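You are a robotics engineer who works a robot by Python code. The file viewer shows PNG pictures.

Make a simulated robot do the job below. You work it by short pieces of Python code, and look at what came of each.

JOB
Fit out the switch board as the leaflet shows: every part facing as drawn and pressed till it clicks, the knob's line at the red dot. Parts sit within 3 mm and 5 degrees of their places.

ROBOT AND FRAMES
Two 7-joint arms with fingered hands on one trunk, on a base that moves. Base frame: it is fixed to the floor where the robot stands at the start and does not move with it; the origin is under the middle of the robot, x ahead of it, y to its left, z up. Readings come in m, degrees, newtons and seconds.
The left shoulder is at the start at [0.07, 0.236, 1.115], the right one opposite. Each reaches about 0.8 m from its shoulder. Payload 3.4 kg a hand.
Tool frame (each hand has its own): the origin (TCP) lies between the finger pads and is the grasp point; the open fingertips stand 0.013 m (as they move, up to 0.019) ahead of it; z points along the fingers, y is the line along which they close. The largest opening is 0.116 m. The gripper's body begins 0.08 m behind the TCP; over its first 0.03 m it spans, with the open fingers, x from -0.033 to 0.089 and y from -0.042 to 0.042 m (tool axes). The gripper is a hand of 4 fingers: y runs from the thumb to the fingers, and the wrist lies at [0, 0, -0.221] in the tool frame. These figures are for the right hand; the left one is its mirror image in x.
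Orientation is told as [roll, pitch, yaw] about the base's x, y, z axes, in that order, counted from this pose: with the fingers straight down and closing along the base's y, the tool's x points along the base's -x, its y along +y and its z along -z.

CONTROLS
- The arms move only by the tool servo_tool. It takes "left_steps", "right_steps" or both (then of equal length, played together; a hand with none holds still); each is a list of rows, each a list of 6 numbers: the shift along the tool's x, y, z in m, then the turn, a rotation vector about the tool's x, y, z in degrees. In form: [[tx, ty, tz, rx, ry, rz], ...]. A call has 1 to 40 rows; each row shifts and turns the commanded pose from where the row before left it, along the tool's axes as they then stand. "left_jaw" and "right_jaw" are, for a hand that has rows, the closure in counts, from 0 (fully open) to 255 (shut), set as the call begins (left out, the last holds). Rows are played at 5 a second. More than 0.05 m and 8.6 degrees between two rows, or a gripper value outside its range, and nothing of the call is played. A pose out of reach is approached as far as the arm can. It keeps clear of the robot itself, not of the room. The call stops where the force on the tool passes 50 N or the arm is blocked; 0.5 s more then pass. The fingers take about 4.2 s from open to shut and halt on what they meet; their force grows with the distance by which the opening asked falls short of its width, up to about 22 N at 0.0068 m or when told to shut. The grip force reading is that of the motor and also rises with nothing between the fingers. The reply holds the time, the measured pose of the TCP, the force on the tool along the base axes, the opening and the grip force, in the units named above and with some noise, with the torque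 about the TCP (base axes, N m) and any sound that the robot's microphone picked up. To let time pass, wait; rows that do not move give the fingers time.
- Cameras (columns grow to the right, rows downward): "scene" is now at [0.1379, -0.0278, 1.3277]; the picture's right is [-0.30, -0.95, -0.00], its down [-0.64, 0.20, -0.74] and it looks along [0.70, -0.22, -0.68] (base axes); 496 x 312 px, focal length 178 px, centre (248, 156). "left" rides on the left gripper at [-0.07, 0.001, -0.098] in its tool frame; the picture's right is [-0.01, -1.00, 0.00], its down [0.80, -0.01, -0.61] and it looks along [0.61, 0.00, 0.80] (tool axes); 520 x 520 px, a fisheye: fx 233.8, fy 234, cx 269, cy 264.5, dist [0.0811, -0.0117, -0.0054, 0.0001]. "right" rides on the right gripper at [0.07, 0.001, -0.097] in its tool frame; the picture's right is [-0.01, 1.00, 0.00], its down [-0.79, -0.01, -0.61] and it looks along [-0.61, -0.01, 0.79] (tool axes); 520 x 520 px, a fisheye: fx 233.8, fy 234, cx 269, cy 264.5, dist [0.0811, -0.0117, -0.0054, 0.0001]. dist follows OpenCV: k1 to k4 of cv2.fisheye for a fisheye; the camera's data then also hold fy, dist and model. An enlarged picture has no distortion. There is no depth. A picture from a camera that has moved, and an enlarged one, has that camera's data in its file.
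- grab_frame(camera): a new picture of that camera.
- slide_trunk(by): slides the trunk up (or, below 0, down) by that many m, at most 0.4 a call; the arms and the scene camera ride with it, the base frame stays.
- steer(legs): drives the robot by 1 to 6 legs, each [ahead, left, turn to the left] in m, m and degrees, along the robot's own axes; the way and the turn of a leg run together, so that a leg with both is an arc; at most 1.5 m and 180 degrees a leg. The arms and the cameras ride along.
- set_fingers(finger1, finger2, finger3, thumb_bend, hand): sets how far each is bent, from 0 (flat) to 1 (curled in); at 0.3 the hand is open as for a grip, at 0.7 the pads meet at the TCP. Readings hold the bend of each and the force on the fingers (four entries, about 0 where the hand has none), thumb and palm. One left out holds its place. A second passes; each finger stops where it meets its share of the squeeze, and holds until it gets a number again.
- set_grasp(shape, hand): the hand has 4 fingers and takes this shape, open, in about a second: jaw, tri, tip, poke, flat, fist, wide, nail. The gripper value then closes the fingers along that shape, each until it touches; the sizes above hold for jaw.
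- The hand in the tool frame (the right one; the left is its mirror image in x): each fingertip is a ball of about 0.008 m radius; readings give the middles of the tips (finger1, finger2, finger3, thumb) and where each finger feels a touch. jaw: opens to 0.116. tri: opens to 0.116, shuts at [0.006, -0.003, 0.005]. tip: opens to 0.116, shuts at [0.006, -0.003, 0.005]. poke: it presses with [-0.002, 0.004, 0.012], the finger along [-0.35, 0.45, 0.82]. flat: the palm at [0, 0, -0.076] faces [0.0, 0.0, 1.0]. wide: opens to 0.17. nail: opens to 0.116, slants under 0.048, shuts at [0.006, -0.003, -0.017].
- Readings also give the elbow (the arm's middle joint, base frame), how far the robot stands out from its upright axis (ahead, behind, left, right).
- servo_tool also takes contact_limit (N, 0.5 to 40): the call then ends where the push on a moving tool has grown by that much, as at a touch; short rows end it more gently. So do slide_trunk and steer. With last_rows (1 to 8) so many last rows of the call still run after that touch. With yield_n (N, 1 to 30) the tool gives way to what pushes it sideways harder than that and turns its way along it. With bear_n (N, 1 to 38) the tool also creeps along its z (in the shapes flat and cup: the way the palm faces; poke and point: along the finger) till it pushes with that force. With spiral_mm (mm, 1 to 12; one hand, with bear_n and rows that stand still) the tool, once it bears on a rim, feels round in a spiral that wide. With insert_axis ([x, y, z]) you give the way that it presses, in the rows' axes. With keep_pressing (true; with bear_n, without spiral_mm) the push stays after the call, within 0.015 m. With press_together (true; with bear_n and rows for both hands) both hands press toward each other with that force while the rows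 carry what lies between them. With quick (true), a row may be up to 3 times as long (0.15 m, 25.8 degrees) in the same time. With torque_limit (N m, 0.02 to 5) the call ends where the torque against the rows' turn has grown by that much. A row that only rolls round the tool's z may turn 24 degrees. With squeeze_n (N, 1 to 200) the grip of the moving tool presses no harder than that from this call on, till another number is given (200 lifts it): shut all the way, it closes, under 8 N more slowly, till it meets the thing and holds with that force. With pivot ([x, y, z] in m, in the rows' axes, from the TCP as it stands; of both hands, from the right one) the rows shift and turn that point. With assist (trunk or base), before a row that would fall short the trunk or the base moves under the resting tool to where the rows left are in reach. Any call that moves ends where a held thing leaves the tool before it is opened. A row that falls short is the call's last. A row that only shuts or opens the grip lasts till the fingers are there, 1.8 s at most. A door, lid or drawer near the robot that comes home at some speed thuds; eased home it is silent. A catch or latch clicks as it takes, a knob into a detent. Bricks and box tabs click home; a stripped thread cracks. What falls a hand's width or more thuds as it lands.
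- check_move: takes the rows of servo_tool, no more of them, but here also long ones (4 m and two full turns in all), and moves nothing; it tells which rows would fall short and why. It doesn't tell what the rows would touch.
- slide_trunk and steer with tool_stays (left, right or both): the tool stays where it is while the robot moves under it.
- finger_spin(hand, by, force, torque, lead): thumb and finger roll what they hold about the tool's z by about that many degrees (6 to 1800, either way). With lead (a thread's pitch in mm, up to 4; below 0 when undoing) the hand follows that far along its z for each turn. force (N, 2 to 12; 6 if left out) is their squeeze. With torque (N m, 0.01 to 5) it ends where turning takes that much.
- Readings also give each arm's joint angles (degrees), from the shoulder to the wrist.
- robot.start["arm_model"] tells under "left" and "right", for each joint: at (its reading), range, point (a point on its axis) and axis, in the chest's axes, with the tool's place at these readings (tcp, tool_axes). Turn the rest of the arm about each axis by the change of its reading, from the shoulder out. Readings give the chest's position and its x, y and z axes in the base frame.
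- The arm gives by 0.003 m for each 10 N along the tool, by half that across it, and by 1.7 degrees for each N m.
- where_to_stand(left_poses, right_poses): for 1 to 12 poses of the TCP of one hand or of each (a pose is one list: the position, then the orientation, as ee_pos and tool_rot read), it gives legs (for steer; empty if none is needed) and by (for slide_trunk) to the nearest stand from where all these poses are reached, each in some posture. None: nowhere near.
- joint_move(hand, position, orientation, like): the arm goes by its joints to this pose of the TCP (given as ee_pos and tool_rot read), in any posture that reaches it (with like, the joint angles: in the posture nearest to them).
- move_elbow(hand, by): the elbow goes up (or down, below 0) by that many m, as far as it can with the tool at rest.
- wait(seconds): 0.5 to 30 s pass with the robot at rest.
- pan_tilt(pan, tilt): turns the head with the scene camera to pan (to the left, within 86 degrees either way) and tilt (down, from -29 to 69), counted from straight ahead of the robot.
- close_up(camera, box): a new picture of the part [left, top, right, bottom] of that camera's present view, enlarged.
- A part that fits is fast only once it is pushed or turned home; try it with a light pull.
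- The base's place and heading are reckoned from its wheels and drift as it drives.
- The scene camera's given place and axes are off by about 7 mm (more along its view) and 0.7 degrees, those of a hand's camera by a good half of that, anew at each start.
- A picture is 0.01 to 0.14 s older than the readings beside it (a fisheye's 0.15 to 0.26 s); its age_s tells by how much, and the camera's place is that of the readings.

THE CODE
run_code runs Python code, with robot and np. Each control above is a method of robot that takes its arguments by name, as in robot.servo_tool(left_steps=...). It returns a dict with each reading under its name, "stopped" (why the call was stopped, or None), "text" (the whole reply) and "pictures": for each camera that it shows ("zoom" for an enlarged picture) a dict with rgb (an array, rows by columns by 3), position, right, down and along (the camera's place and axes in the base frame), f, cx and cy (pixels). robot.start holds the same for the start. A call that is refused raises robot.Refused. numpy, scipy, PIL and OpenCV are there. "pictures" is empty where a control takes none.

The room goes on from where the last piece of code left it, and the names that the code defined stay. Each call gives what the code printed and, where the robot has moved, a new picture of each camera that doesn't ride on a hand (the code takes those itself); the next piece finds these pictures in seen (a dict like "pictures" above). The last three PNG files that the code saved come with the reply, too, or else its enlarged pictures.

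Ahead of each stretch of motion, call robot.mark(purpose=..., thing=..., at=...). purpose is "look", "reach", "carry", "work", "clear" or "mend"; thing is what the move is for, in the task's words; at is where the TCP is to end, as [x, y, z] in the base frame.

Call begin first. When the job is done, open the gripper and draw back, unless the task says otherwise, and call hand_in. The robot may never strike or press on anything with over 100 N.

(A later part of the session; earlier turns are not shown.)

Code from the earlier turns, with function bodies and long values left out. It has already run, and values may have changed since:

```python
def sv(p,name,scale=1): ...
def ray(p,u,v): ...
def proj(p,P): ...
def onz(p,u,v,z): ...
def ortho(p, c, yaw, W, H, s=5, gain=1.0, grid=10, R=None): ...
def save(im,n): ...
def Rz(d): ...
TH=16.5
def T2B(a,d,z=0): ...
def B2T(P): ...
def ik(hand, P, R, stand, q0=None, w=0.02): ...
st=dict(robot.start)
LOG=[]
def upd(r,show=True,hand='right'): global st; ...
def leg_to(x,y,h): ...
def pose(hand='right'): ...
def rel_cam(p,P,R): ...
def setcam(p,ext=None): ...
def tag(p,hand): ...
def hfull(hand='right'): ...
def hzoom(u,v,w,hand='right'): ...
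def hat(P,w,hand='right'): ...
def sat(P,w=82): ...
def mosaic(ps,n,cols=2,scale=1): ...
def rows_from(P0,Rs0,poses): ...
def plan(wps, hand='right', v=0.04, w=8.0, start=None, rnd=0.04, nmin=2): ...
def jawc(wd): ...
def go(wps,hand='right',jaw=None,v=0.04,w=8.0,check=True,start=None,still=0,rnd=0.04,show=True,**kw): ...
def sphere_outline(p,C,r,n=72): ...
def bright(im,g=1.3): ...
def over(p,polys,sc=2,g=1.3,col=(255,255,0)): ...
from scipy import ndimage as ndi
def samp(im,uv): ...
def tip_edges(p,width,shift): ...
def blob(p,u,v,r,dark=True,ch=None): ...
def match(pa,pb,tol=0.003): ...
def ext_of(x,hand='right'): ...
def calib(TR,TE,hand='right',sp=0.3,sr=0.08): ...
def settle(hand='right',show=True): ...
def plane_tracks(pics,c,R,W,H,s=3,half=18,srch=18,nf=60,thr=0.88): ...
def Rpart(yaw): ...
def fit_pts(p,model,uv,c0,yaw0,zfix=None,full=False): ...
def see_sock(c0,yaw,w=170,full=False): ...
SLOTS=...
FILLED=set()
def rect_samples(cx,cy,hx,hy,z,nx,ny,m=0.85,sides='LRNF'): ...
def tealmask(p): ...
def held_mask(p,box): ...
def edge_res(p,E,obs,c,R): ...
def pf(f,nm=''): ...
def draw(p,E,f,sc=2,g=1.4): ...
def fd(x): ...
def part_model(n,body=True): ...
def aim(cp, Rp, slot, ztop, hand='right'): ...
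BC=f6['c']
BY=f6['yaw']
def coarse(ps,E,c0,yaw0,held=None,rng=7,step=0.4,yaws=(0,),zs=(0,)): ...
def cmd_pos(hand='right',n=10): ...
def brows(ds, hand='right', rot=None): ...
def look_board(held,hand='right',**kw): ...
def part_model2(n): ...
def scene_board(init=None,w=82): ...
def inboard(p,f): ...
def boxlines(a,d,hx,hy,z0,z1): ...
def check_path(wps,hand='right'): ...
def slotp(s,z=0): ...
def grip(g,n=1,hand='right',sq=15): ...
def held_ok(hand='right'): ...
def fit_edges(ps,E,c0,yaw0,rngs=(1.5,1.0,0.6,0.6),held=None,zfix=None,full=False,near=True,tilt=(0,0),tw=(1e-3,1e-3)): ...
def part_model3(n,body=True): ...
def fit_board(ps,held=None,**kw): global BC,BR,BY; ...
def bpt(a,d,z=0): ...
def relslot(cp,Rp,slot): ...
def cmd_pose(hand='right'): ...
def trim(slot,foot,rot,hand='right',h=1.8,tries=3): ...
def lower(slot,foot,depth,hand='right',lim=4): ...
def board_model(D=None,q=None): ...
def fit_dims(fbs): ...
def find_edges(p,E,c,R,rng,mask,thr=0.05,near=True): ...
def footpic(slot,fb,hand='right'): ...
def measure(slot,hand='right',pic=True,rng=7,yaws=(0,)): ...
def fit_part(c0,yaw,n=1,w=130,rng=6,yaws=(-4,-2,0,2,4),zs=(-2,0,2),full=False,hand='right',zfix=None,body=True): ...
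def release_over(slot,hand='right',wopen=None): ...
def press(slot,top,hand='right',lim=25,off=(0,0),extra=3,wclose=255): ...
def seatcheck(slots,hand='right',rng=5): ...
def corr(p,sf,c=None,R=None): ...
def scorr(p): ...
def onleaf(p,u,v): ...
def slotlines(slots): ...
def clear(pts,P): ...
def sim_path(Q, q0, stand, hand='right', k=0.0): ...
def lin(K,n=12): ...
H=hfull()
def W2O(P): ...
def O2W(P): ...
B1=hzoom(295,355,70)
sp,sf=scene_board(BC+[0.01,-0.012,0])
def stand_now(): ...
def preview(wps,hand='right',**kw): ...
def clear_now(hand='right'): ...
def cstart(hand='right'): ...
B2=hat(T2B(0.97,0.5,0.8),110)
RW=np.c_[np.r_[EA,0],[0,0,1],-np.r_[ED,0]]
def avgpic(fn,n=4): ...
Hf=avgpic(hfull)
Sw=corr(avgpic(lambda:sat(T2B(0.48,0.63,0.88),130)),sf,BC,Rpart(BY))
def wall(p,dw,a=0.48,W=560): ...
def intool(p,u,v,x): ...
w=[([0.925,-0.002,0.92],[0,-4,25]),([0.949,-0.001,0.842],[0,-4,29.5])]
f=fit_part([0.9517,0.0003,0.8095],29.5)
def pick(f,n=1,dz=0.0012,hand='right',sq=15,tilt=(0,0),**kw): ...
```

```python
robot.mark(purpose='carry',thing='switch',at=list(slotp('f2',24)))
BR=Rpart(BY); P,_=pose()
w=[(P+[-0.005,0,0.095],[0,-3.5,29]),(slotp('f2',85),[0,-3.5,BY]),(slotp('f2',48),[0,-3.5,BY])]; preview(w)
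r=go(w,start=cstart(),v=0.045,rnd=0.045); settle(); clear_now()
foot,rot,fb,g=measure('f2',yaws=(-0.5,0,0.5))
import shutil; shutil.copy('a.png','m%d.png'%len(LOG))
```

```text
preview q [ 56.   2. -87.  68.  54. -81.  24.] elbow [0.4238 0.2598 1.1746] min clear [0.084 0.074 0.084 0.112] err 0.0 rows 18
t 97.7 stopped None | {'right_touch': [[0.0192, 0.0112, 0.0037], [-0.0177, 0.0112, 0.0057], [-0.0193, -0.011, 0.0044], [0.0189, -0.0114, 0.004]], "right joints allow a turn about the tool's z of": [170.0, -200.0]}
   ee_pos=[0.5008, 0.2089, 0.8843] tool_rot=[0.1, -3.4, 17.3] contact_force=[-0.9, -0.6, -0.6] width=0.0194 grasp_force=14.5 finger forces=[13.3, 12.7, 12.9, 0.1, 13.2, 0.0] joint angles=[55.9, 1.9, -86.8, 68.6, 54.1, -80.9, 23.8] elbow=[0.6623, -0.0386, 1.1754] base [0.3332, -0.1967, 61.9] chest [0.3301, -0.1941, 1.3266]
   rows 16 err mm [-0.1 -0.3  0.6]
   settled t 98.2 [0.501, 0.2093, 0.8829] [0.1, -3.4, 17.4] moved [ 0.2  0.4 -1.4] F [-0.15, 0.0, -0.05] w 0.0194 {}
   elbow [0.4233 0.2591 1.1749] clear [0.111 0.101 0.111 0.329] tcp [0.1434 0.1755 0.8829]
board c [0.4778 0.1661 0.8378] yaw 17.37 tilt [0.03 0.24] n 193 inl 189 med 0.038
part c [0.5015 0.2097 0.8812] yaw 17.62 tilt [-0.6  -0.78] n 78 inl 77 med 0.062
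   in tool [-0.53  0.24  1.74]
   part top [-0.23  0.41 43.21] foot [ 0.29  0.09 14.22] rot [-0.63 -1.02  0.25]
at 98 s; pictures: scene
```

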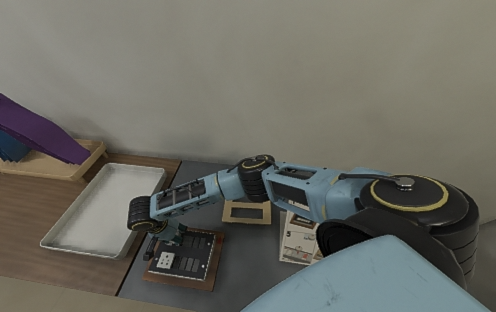

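```python
import itertools
CNT=itertools.count()
def un(s='x'): return '%s_%d.png'%(s,next(CNT))
def measure(slot,hand='right',pic=False,rng=7,yaws=(0,),body=True):
    n=SLOTS[slot][2]; V,fb=look_board((24,13 if n==1 else 24,-3,26),hand,rng=rng,yaws=yaws)
    g=fit_part(pose(hand)[0],st[hand+'_tool_rot'][2]-0.4,n,w=150 if n==1 else 170,rng=2,yaws=(-1,0,1),zs=(-3,-2,-1,0,1),full=True,hand=hand,body=body)
    if pic: mosaic([draw(V['mid'],fb['E'],fb,1),draw(g['p'],g['E'],g,1,1.2),footpic(slot,fb,hand)],un('m'),3)
    return relslot(g['c'],g['R'],slot)+(fb,g)
def approach(slot,foot,rot,hand='right',h=2.0):
    rr=-np.array(rot)*[0.6,0.7,1]; dfoot=np.cross(np.radians(rr),[0,0,-30.5]); D=np.array([-foot[0],-foot[1],0])-dfoot; dz=min(0,h-foot[2])
    ds=[(D[0],D[1],dz*0.25),(0,0,dz*0.45),(0,0,dz*0.3)] if dz<-4 else [(D[0],D[1],dz)]
    upd(robot.servo_tool(**{hand+'_steps':brows(ds,hand,rot=rr)}),False); settle(hand); return measure(slot,hand)
def trim(slot,foot,rot,hand='right',h=1.8,tries=3):
    for i in range(tries):
        if abs(foot[0])<0.4 and abs(foot[1])<0.5 and abs(rot[2])<0.6 and foot[2]<4: return foot,rot,True
        k=1.0 if np.hypot(*foot[:2])>2 else 0.85
        upd(robot.servo_tool(**{hand+'_steps':brows([(-k*foot[0],-k*foot[1],min(0,h-foot[2]))],hand,rot=(0,0,-rot[2]))}),False); settle(hand)
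        foot,rot,fb,g=measure(slot,hand)
    return foot,rot,abs(foot[0])<0.7 and abs(foot[1])<0.8
def lower(slot,foot,depth,hand='right',lim=6):
    L=foot[2]+depth-2.1; n=max(1,int(np.ceil(L/2.2))); z0=(BR.T@(pose(hand)[0]-BC))[2]*1000
    r=upd(robot.servo_tool(**{hand+'_steps':brows([(-0.7*foot[0],-0.7*foot[1],-0.6),(0,0,-1.5)]+[(0,0,-L/n)]*n,hand)},contact_limit=lim),hand=hand); settle(hand)
    V,fb=look_board((24,13 if SLOTS[slot][2]==1 else 24,-3,26),hand); z1=(BR.T@(pose(hand)[0]-BC))[2]*1000; dep=z0-z1-foot[2]; print('   depth',round(dep,2))
    mosaic([draw(V['mid'],fb['E'],fb,1.5),footpic(slot,fb,hand)],un('l')); return dep
foot,rot,fb,g=approach('f2',foot,rot)
foot,rot,ok=trim('f2',foot,rot)
if ok: dep=lower('f2',foot,6.5)
```

```text
settled t 99.8 [0.501, 0.2094, 0.8715] [0.6, -3.9, 17.2] moved [-0.1  0.2  0.1] F [-0.12, -0.25, -0.01] w 0.0194 {}
board c [0.478  0.1669 0.8385] yaw 17.17 tilt [0.04 0.28] n 150 inl 146 med 0.043
part c [0.5014 0.2098 0.8701] yaw 17.26 tilt [-0.45 -0.41] n 76 inl 75 med 0.057
   in tool [-0.4   0.25  1.45]
   part top [ 0.29 -0.23 31.44] foot [ 0.64 -0.48  2.44] rot [-0.49 -0.69  0.08]
   settled t 100.7 [0.4996, 0.2105, 0.8704] [0.5, -3.9, 17.2] moved [0.  0.5 0.2] F [0.16, -0.11, -0.62] w 0.0194 {}
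board c [0.4766 0.1673 0.838 ] yaw 17.19 tilt [0.09 0.18] n 149 inl 146 med 0.040
part c [0.5    0.2109 0.869 ] yaw 17.29 tilt [-0.46 -0.47] n 76 inl 76 med 0.054
   in tool [-0.4   0.25  1.44]
   part top [-0.31 -0.03 30.82] foot [ 0.02 -0.3   1.83] rot [-0.54 -0.65  0.1 ]
t 102.2 stopped stopped in row 5 (right hand): the force on the tool changed by as much as was asked; the commanded pose now lies on the row's line, as far along as the tool got | {'right_touch': [[0.0189, 0.0117, 0.0039], [-0.0178, 0.0118, 0.0059], [-0.0193, -0.0107, 0.0047], [0.0185, -0.0116, 0.0043]], "right joints allow a turn about the tool's z of": [170.0, -200.0], 'stopped in row 5 (right hand)': "the force on the tool changed by as much as was asked; the commanded pose now lies on the row's line, as far along as the tool got"}
   ee_pos=[0.5011, 0.2106, 0.867] tool_rot=[0.5, -3.8, 17.2] contact_force=[-1.0, -1.4, -0.8] width=0.0195 grasp_force=14.9 finger forces=[13.8, 12.7, 13.3, 0.1, 14.2, 0.0] joint angles=[54.6, 1.0, -87.4, 66.1, 52.6, -78.7, 23.3] elbow=[0.6574, -0.0357, 1.1695] base [0.3332, -0.1967, 61.9] chest [0.3299, -0.1938, 1.3265]
   settled t 102.8 [0.5011, 0.2103, 0.8673] [0.5, -3.8, 17.2] moved [ 0.  -0.3  0.3] F [-1.4, -0.82, 0.01] w 0.0195 {}
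board c [0.4782 0.1664 0.8376] yaw 17.37 tilt [-0.04  0.16] n 151 inl 145 med 0.047
   depth 0.74
at 103 s; pictures: scene, l_0.png
```

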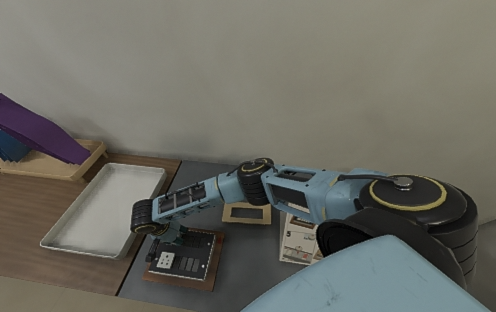

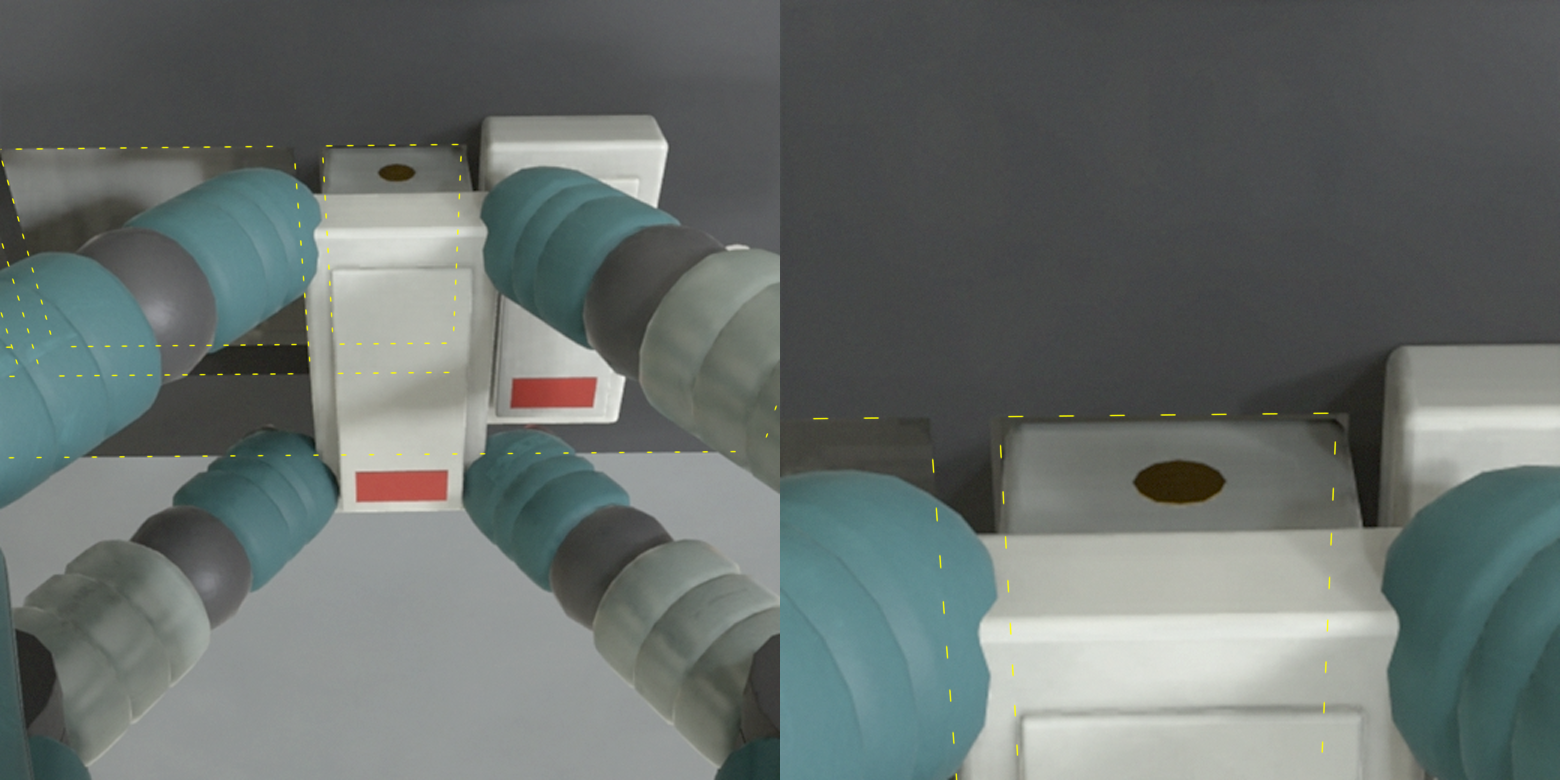

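```python
def lower2(slot,dep,depth,shift,hand='right',lim=10):
    L=depth-dep; n=max(1,int(np.ceil(L/1.6))); z0=(BR.T@(pose(hand)[0]-BC))[2]*1000
    r=upd(robot.servo_tool(**{hand+'_steps':brows([(*shift,0)]+[(0,0,-L/n)]*n,hand)},contact_limit=lim),hand=hand); settle(hand)
    V,fb=look_board((24,13 if SLOTS[slot][2]==1 else 24,-3,26),hand); z1=(BR.T@(pose(hand)[0]-BC))[2]*1000; dep+=z0-z1; print('   depth',round(dep,2),'F board',BR.T@st[hand+'_mean force'])
    mosaic([draw(V['mid'],fb['E'],fb,1.5),footpic(slot,fb,hand)],un('l')); return dep
foot,rot,fb,g=measure('f2')
dep=lower2('f2',dep,7,(0.3,-0.45))
```

```text
board c [0.4782 0.1664 0.8376] yaw 17.37 tilt [-0.03  0.16] n 151 inl 146 med 0.043
part c [0.5017 0.2106 0.8655] yaw 17.48 tilt [-0.63 -0.37] n 75 inl 74 med 0.081
   in tool [-0.48  0.09  1.86]
   part top [-0.75  0.31 27.84] foot [-0.48  0.01 -1.15] rot [-0.6  -0.53  0.11]
t 104.2 stopped None | {'right_touch': [[0.0193, 0.011, 0.0051], [-0.0173, 0.0107, 0.0044], [-0.0186, -0.0109, 0.0043], [0.0195, -0.0107, 0.0035]], "right joints allow a turn about the tool's z of": [170.0, -200.0]}
   ee_pos=[0.5013, 0.2093, 0.8624] tool_rot=[0.6, -3.9, 17.1] contact_force=[-1.0, -1.3, 4.2] width=0.0188 grasp_force=14.2 finger forces=[13.0, 15.2, 15.1, 0.0, 13.5, 0.1] joint angles=[54.2, 0.6, -87.6, 65.1, 52.3, -78.1, 23.1] elbow=[0.6558, -0.0371, 1.1689] base [0.3332, -0.1967, 61.9] chest [0.3293, -0.1953, 1.3274]
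   settled t 104.7 [0.5013, 0.2094, 0.8623] [0.6, -3.9, 17.1] moved [ 0.   0.1 -0.1] F [-1.1, -1.02, 4.37] w 0.0188 {}
board c [0.4788 0.166  0.8371] yaw 17.22 tilt [-0.1   0.26] n 144 inl 137 med 0.046
   depth 5.33 F board [ 0.6289 -1.3602  4.3705]
at 105 s; pictures: scene, l_1.png
```

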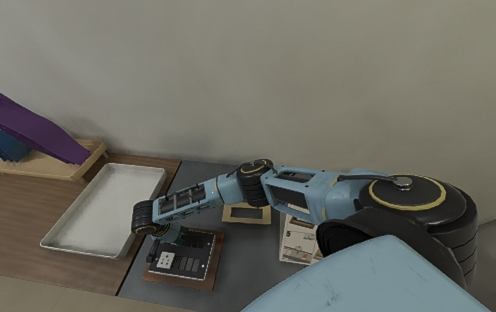

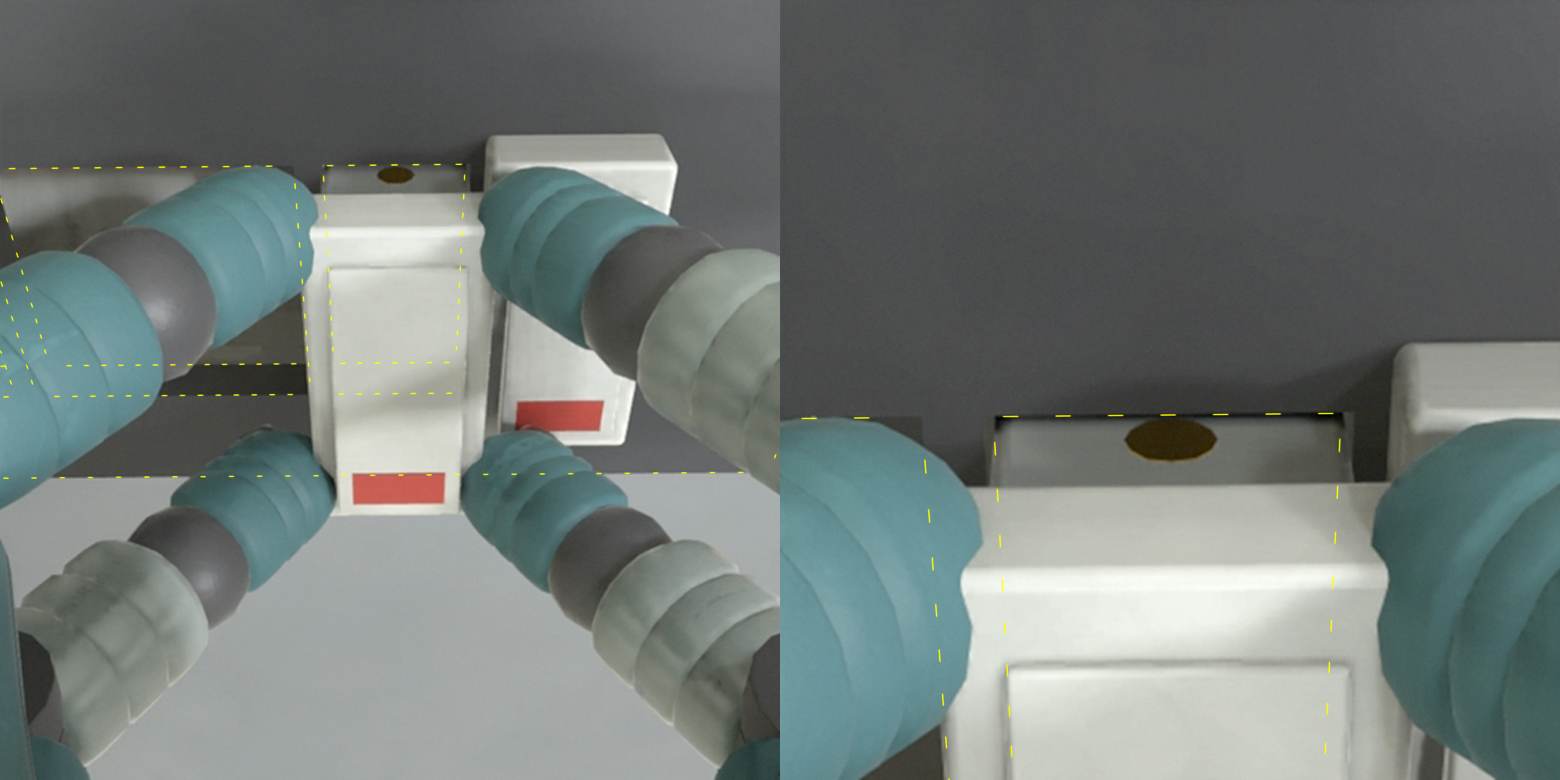

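```python
def part_height(slot,hand='right',zmax=26):
    # height of the part's top over the plate, taking it as centred in its slot
    n=SLOTS[slot][2]; p=hat(slotp(slot,15),160 if n==1 else 180,hand); E=part_model3(n,False); E=E[E[:,4]!=0]
    R=BR if abs((st[hand+'_tool_rot'][2]-BY+180)%360-180)<90 else BR@Rz(180)
    g=np.log(ndi.gaussian_filter(p['rgb'].astype(float).mean(2),1.2)+8); zs=np.arange(7,zmax,0.25); S=[]
    for z in zs:
        c=slotp(slot,z); a=samp(g,proj(p,c+(E[:,:3]-0.6*E[:,3:6])@R.T/1000)); b=samp(g,proj(p,c+(E[:,:3]+0.6*E[:,3:6])@R.T/1000)); S.append(np.mean(a-b))
    z=zs[np.argmax(S)]; print('   part top at',z,round(max(S),2)); save(draw(p,part_model3(n,False),dict(c=slotp(slot,z),R=R),1.5,1.2),un('h')); return z
def release(slot,hand='right',up=0.0):
    n=SLOTS[slot][2]
    if up: upd(robot.servo_tool(**{hand+'_steps':brows([(0,0,up)],hand)}),False)
    upd(robot.servo_tool(**{hand+'_steps':[[0]*6],hand+'_jaw':jawc(0.028 if n==1 else 0.051)}),hand=hand)
    look_board((24,13 if n==1 else 24,-3,22),hand); return part_height(slot,hand)
robot.mark(purpose='work',thing='switch',at=list(slotp('f2',23)+BR@[0,0.015,0]))
top=release('f2',up=0.8)
```

```text
t 106.6 stopped None | {'left_mean force': [-0.09, 0.13, 0.11], 'right_mean force': [-0.46, -0.35, 1.68], 'right_touch': [None, [-0.0154, 0.022, 0.0125], None, None], "right joints allow a turn about the tool's z of": [170.0, -200.0]}
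   ee_pos=[0.5017, 0.2088, 0.8621] tool_rot=[0.7, -3.9, 17.1] contact_force=[0.4, 0.0, 1.6] width=0.0275 grasp_force=0.1 finger forces=[0.1, 1.7, 0.0, 0.0, 0.0, 0.0] joint angles=[54.1, 0.9, -87.6, 65.6, 52.2, -78.1, 23.4] elbow=[0.6562, -0.0425, 1.1677] base [0.3332, -0.1967, 61.9] chest [0.3308, -0.1947, 1.327]
board c [0.4786 0.1661 0.8372] yaw 17.30 tilt [-0.04  0.32] n 141 inl 139 med 0.033
   part top at 23.25 0.45
at 107 s; pictures: scene, h_2.png
```

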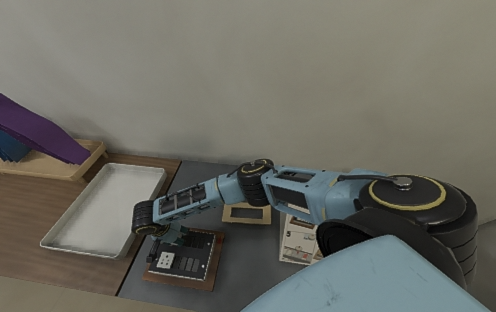

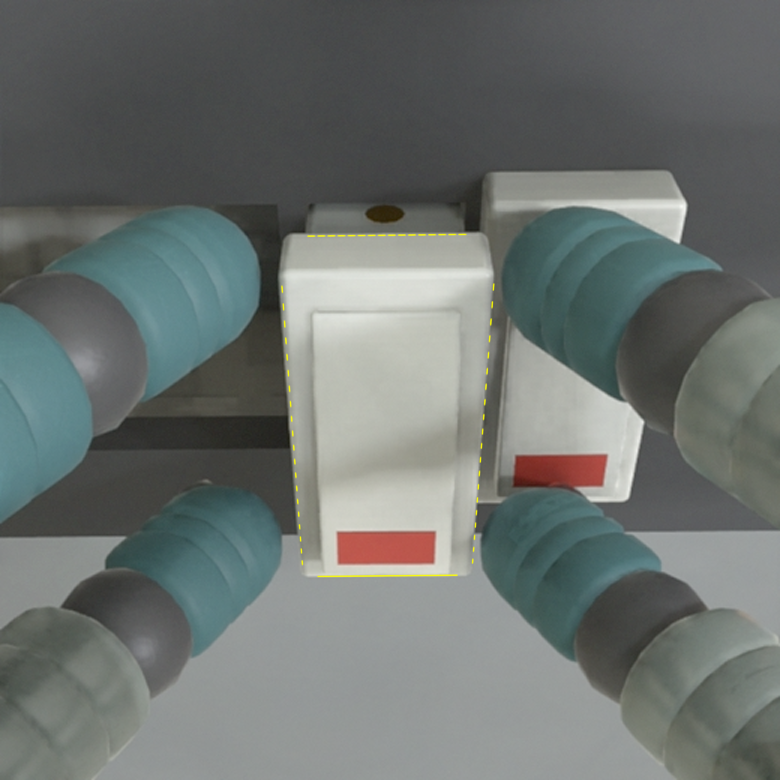

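```python
def press(slot,top,hand='right',lim=25,off=(0,0),extra=3,wclose=255):
    P,R=pose(hand); q=BR.T@(P-slotp(slot))*1000; up=top+extra+13+2.5-q[2]; da,dd=off[0]-q[0],off[1]-q[1]
    ds=[(0,0,up*0.35),(0,0,up*0.5),(da*0.3,dd*0.3,up*0.15),(da*0.7,dd*0.7,0)] if np.hypot(da,dd)>4 else [(0,0,up*0.35),(0,0,up*0.45),(da,dd,up*0.2)]
    upd(robot.servo_tool(**{hand+'_steps':brows(ds,hand)}),False)
    upd(robot.servo_tool(**{hand+'_steps':[[0]*6],hand+'_jaw':wclose}),False)
    L=top+extra+2.5-9+11; n=int(np.ceil(L/2.2))
    r=upd(robot.servo_tool(**{hand+'_steps':brows([(0,0,-L/n)]*n,hand)},contact_limit=lim),hand=hand); settle(hand)
    return r
def scene_board(init=None,w=70):
    c0=BC if init is None else init
    Rb=Rpart(BY); ps=[scorr(sat(c0+[0.015,-0.005,0]+Rb@np.array([a,d,0])/1000,w)) for a,d in ((-40,-30),(40,-30),(-40,30),(40,30))]
    E=board_model(None,Rb.T@(ps[0]['position']-c0)*1000); c,y=coarse(ps,E,c0,BY,None,rng=14,step=0.6,yaws=(-0.6,0,0.6),zs=(-6,0,6))
    f=fit_edges(ps,E,c,y,rngs=(2,1.5,1,0.8),full=True,tw=(1,1)); pf(f,'scene'); return ps,f
def seatcheck(slot,hand='right',rng=5):
    V,fb=look_board((24,13,-3,12),hand,rng=rng); A=inboard(hat(slotp(slot,5),170,hand),fb); L=slotlines(FILLED)
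    sp,sf=scene_board(); B=inboard(scorr(sat(slotp(slot,5)+[0.015,-0.005,0],50)),sf)
    mosaic([over(A,[proj(A,l) for l in L],1.5,1.2),over(B,[proj(B,l) for l in L],2)],un('s'))
r=press('f2',top,off=(0,17.5))
FILLED.add('f2'); seatcheck('f2')
```

```text
t 113.2 stopped stopped in row 14 (right hand): the force on the tool changed by as much as was asked; the commanded pose now lies on the row's line, as far along as the tool got | {"right joints allow a turn about the tool's z of": [170.0, -200.0], 'heard': 'snap', 'stopped in row 14 (right hand)': "the force on the tool changed by as much as was asked; the commanded pose now lies on the row's line, as far along as the tool got"}
   ee_pos=[0.5175, 0.2162, 0.8639] tool_rot=[0.6, -3.1, 17.2] contact_force=[-1.5, -2.3, 6.7] width=0.0 grasp_force=14.9 finger forces=[0.0, 0.1, 0.1, 0.0, 0.0, 0.1] joint angles=[54.2, 1.8, -85.8, 63.5, 53.1, -77.5, 19.4] elbow=[0.6605, -0.0412, 1.1661] base [0.3332, -0.1967, 61.9] chest [0.3297, -0.1962, 1.3267]
   settled t 113.7 [0.5173, 0.2165, 0.8642] [0.6, -3.5, 16.9] moved [-0.2  0.3  0.3] F [-0.68, -2.29, 6.3] w 0.0 {}
board c [0.4772 0.167  0.8386] yaw 16.96 tilt [0.25 0.27] n 190 inl 188 med 0.038
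scene c [0.4791 0.1669 0.8348] yaw 17.23 tilt [0.05 0.84] n 1183 inl 1020 med 0.115
at 114 s; pictures: scene, s_3.png
```

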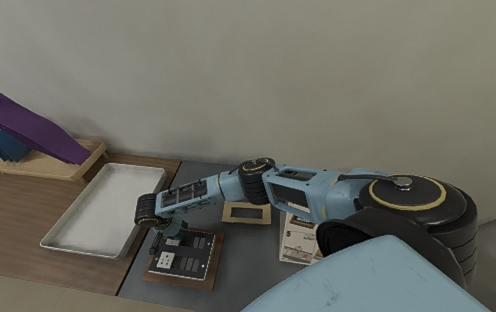

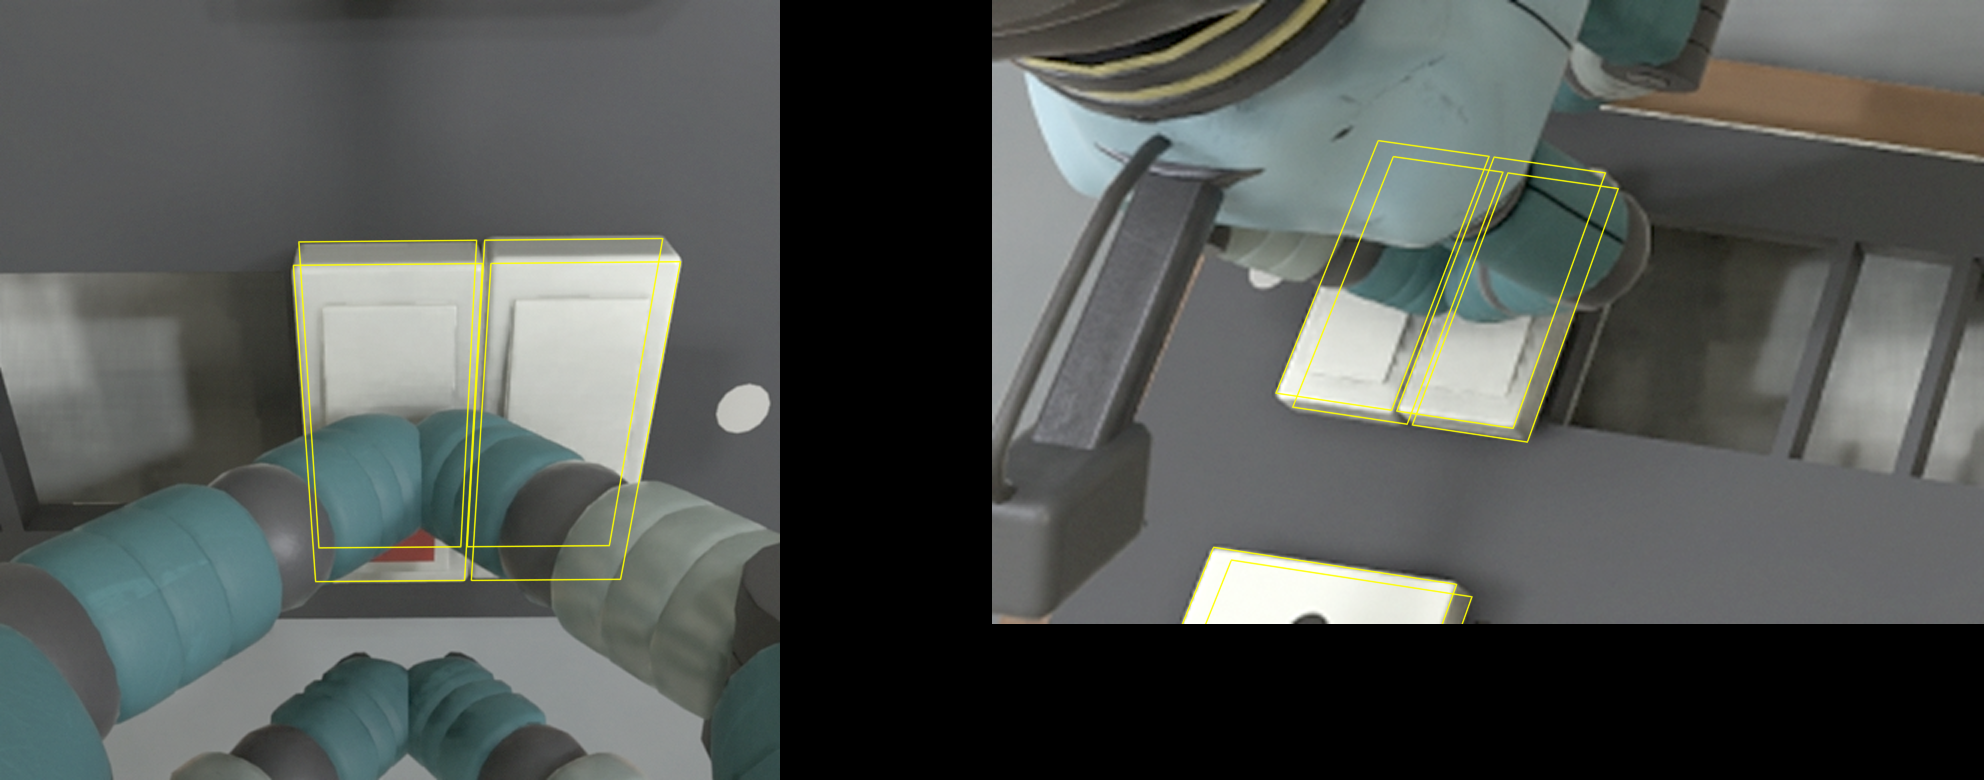

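```python
ZP=0.8095
mosaic([ortho(setcam(B1),T2B(0.9,0.5,0.8081),TH,300,240,s=3),ortho(setcam(B2),T2B(0.9,0.5,ZP),TH,300,240,s=3)],un('o'))
P,_=pose()
for pit in (-5,-12):
    w=[(P+[0,0,0.06],[0,-4,17]),(T2B(0.42,0.48,0.95),[0,pit,17]),(T2B(0.79,0.51,0.92),[0,pit,17]),(T2B(0.793,0.537,0.811),[0,pit,17])]; preview(w); print(check_path(w))
w=[(P+[0,0,0.06],[0,-4,17]),(T2B(0.42,0.48,0.95),[0,0,-30]),(T2B(0.854,0.47,0.92),[0,0,-40]),(T2B(0.854,0.441,0.811),[0,0,-40])]; preview(w); print(check_path(w))
```

```text
preview q [  39.   80. -106.   55.  138.  -30.  -96.] elbow [0.7588 0.3273 1.2672] min clear [0.087 0.077 0.087 0.089] err 0.0 rows 26
(4, 'every row is in reach\nright fingertips at the last pose, as now bent (base frame): [[1.015, -0.308, 0.803], [1.051, -0.298, 0.807], [1.054, -0.309, 0.807], [1.019, -0.318, 0.805]]')
   preview q [  43.   84. -113.   63.  137.  -18.  -93.] elbow [0.769  0.3231 1.2809] min clear [0.087 0.077 0.079 0.089] err 0.0 rows 26
(4, 'every row is in reach\nright fingertips at the last pose, as now bent (base frame): [[1.015, -0.308, 0.8], [1.051, -0.298, 0.809], [1.054, -0.309, 0.809], [1.019, -0.318, 0.802]]')
   preview q [  40.   90. -121.   68.  155.  -24.  -55.] elbow [0.7889 0.3093 1.2995] min clear [0.082 0.072 0.051 0.016] err 0.0 rows 27
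(4, 'every row is in reach\nright fingertips at the last pose, as now bent (base frame): [[0.95, -0.378, 0.803], [0.979, -0.403, 0.805], [0.971, -0.412, 0.804], [0.944, -0.387, 0.805]]')
at 114 s; pictures: scene, o_4.png
```

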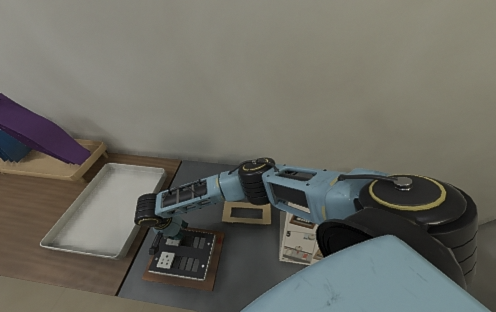

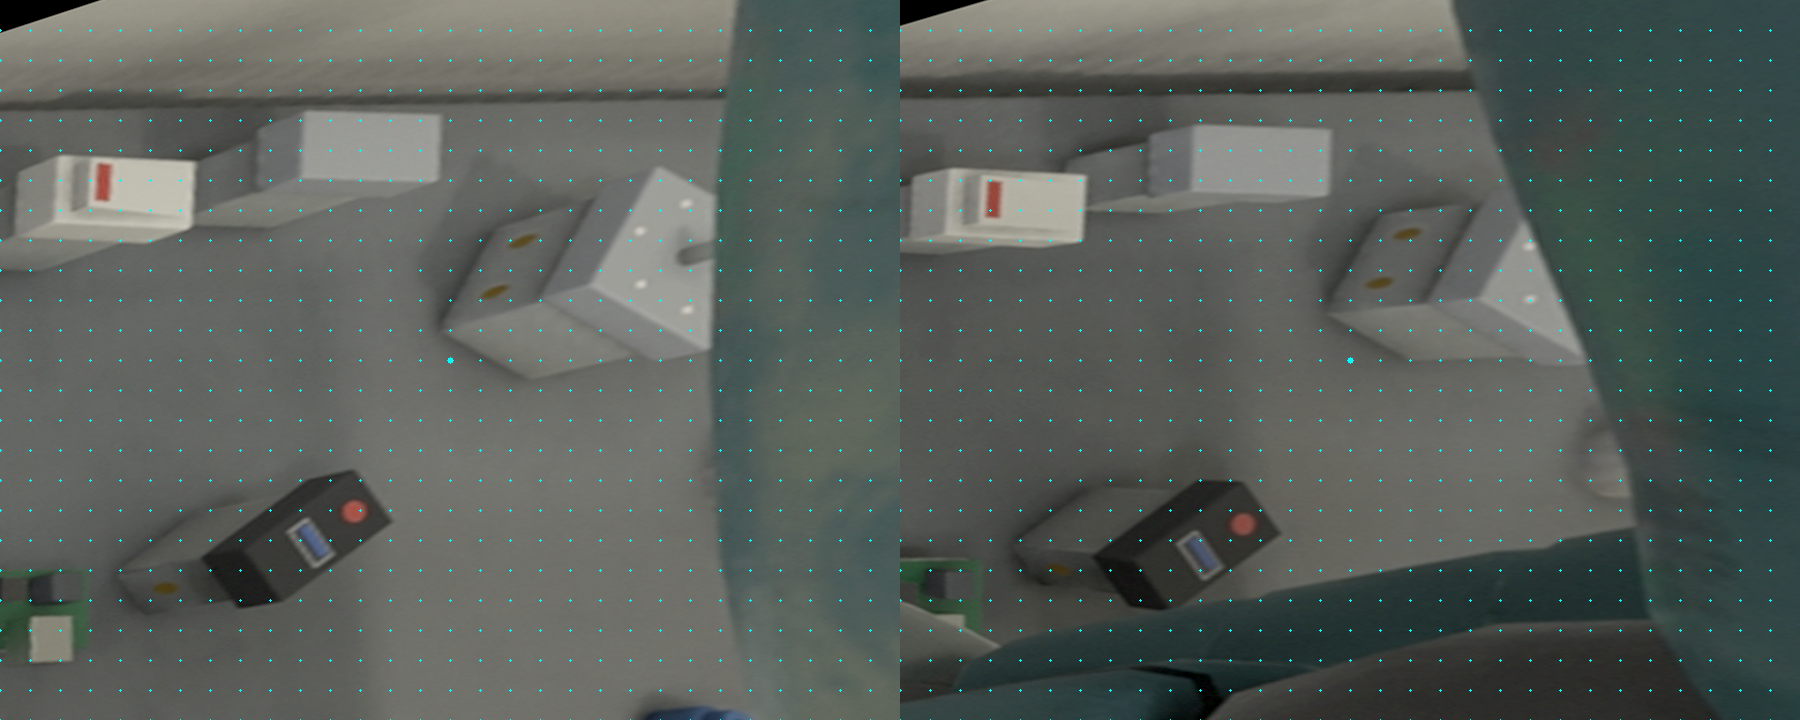

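```python
robot.mark(purpose='reach',thing='switch',at=list(T2B(0.789,0.532,0.811)))
P,_=pose()
w=[(P+[0,0,0.06],[0,-4,17]),(T2B(0.42,0.48,0.95),[0,-5,15]),(T2B(0.775,0.505,0.925),[0,-5,14.5])]; preview(w,rnd=0.1)
r=go(w,start=cstart(),jaw=jawc(0.060),rnd=0.1); settle(); clear_now()
H3=hfull(); sv(H3,un('f'),2)
```

```text
preview q [ 43. 107. -94.  89. 106. -38. -67.] elbow [0.8167 0.2774 1.3641] min clear [0.087 0.077 0.087 0.088] err 0.0 rows 22
t 119.8 stopped None | {"right joints allow a turn about the tool's z of": [240.0, -100.0]}
   ee_pos=[0.9982, -0.303, 0.9262] tool_rot=[0.0, -5.0, 14.5] contact_force=[0.4, -0.6, 0.2] width=0.0602 grasp_force=0.0 finger forces=[0.0, 0.0, 0.0, 0.1, 0.0, 0.1] joint angles=[44.8, 107.3, -95.0, 90.3, 104.8, -38.0, -66.0] elbow=[0.7895, -0.4055, 1.3647] base [0.3332, -0.1967, 61.9] chest [0.333, -0.1989, 1.3265]
   rows 23 err mm [ 1.9 -0.3  1.2]
   settled t 120.3 [0.998, -0.3028, 0.9264] [0.0, -5.0, 14.5] moved [-0.2  0.2  0.2] F [-0.21, 0.06, -0.3] w 0.0602 {}
   elbow [0.8226 0.2765 1.364 ] clear [0.257 0.248 0.138 0.104] tcp [0.7756 0.5066 0.9264]
at 120 s; pictures: scene, f_5.png
```

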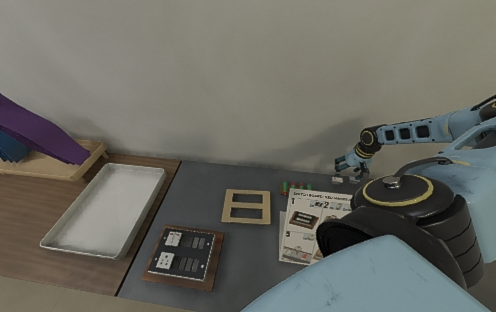

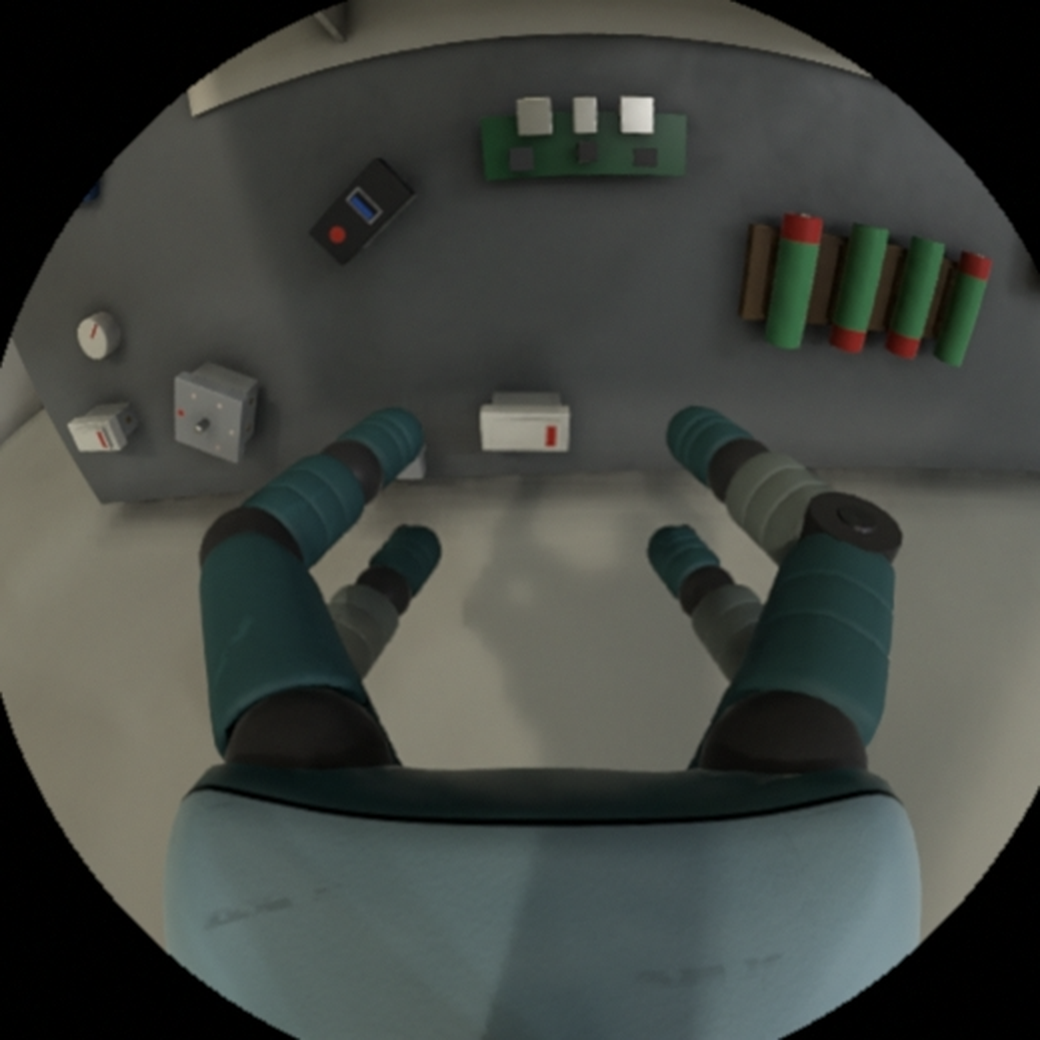

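```python
ZP=0.8105
PH={'sw3':hzoom(262,212,90),'usb':hzoom(181,105,80),'dim':hzoom(106,206,70),'knob':hzoom(48,168,40),'sw4':hzoom(50,214,44),'blank':hzoom(195,225,80)}
for k,(u,v) in dict(sw3=(525,430),usb=(361,210),dim=(206,420),knob=(94,338),sw4=(91,435)).items(): print(k,B2T(onz(H3,u/2,v/2,ZP)),PH[k]['f'])
print([B2T(onz(H3,u/2,v/2,0.7815)) for u,v in ((100,501),(450,480),(900,470),(195,115),(560,34))])
save(ortho(H3,T2B(0.93,0.5,ZP),TH,440,260,s=3.5,gain=1.3),un('o'))
mosaic([bright(PH[k]['rgb']) for k in PH],un('z'),3)
Hf=avgpic(hfull); sp,sf=scene_board(); Sw=corr(scorr(avgpic(lambda:sat(T2B(0.75,0.61,0.88),100))),sf,BC,Rpart(BY))
mosaic([wall(p,dw,0.78) for dw in (0.61,0.625) for p in (Hf,Sw)],un('g'),2)
```

```text
sw3 [0.7866 0.5495 0.8105] 1269.4
usb [0.8488 0.4364 0.8105] 816.9
dim [0.9688 0.5268 0.8105] 1004.0
knob [1.0283 0.4624 0.8105] 981.4
sw4 [1.075  0.5228 0.8105] 1081.2
[array([1.1555, 0.5975, 0.7815]), array([0.8383, 0.6   , 0.7815]), array([0.5211, 0.5971, 0.7815]), array([0.939 , 0.3672, 0.7815]), array([0.7628, 0.3655, 0.7815])]
scene c [0.4792 0.1673 0.8336] yaw 17.27 tilt [-0.15  0.54] n 1242 inl 1049 med 0.122
at 120 s; pictures: o_6.png, z_7.png, g_8.png
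```

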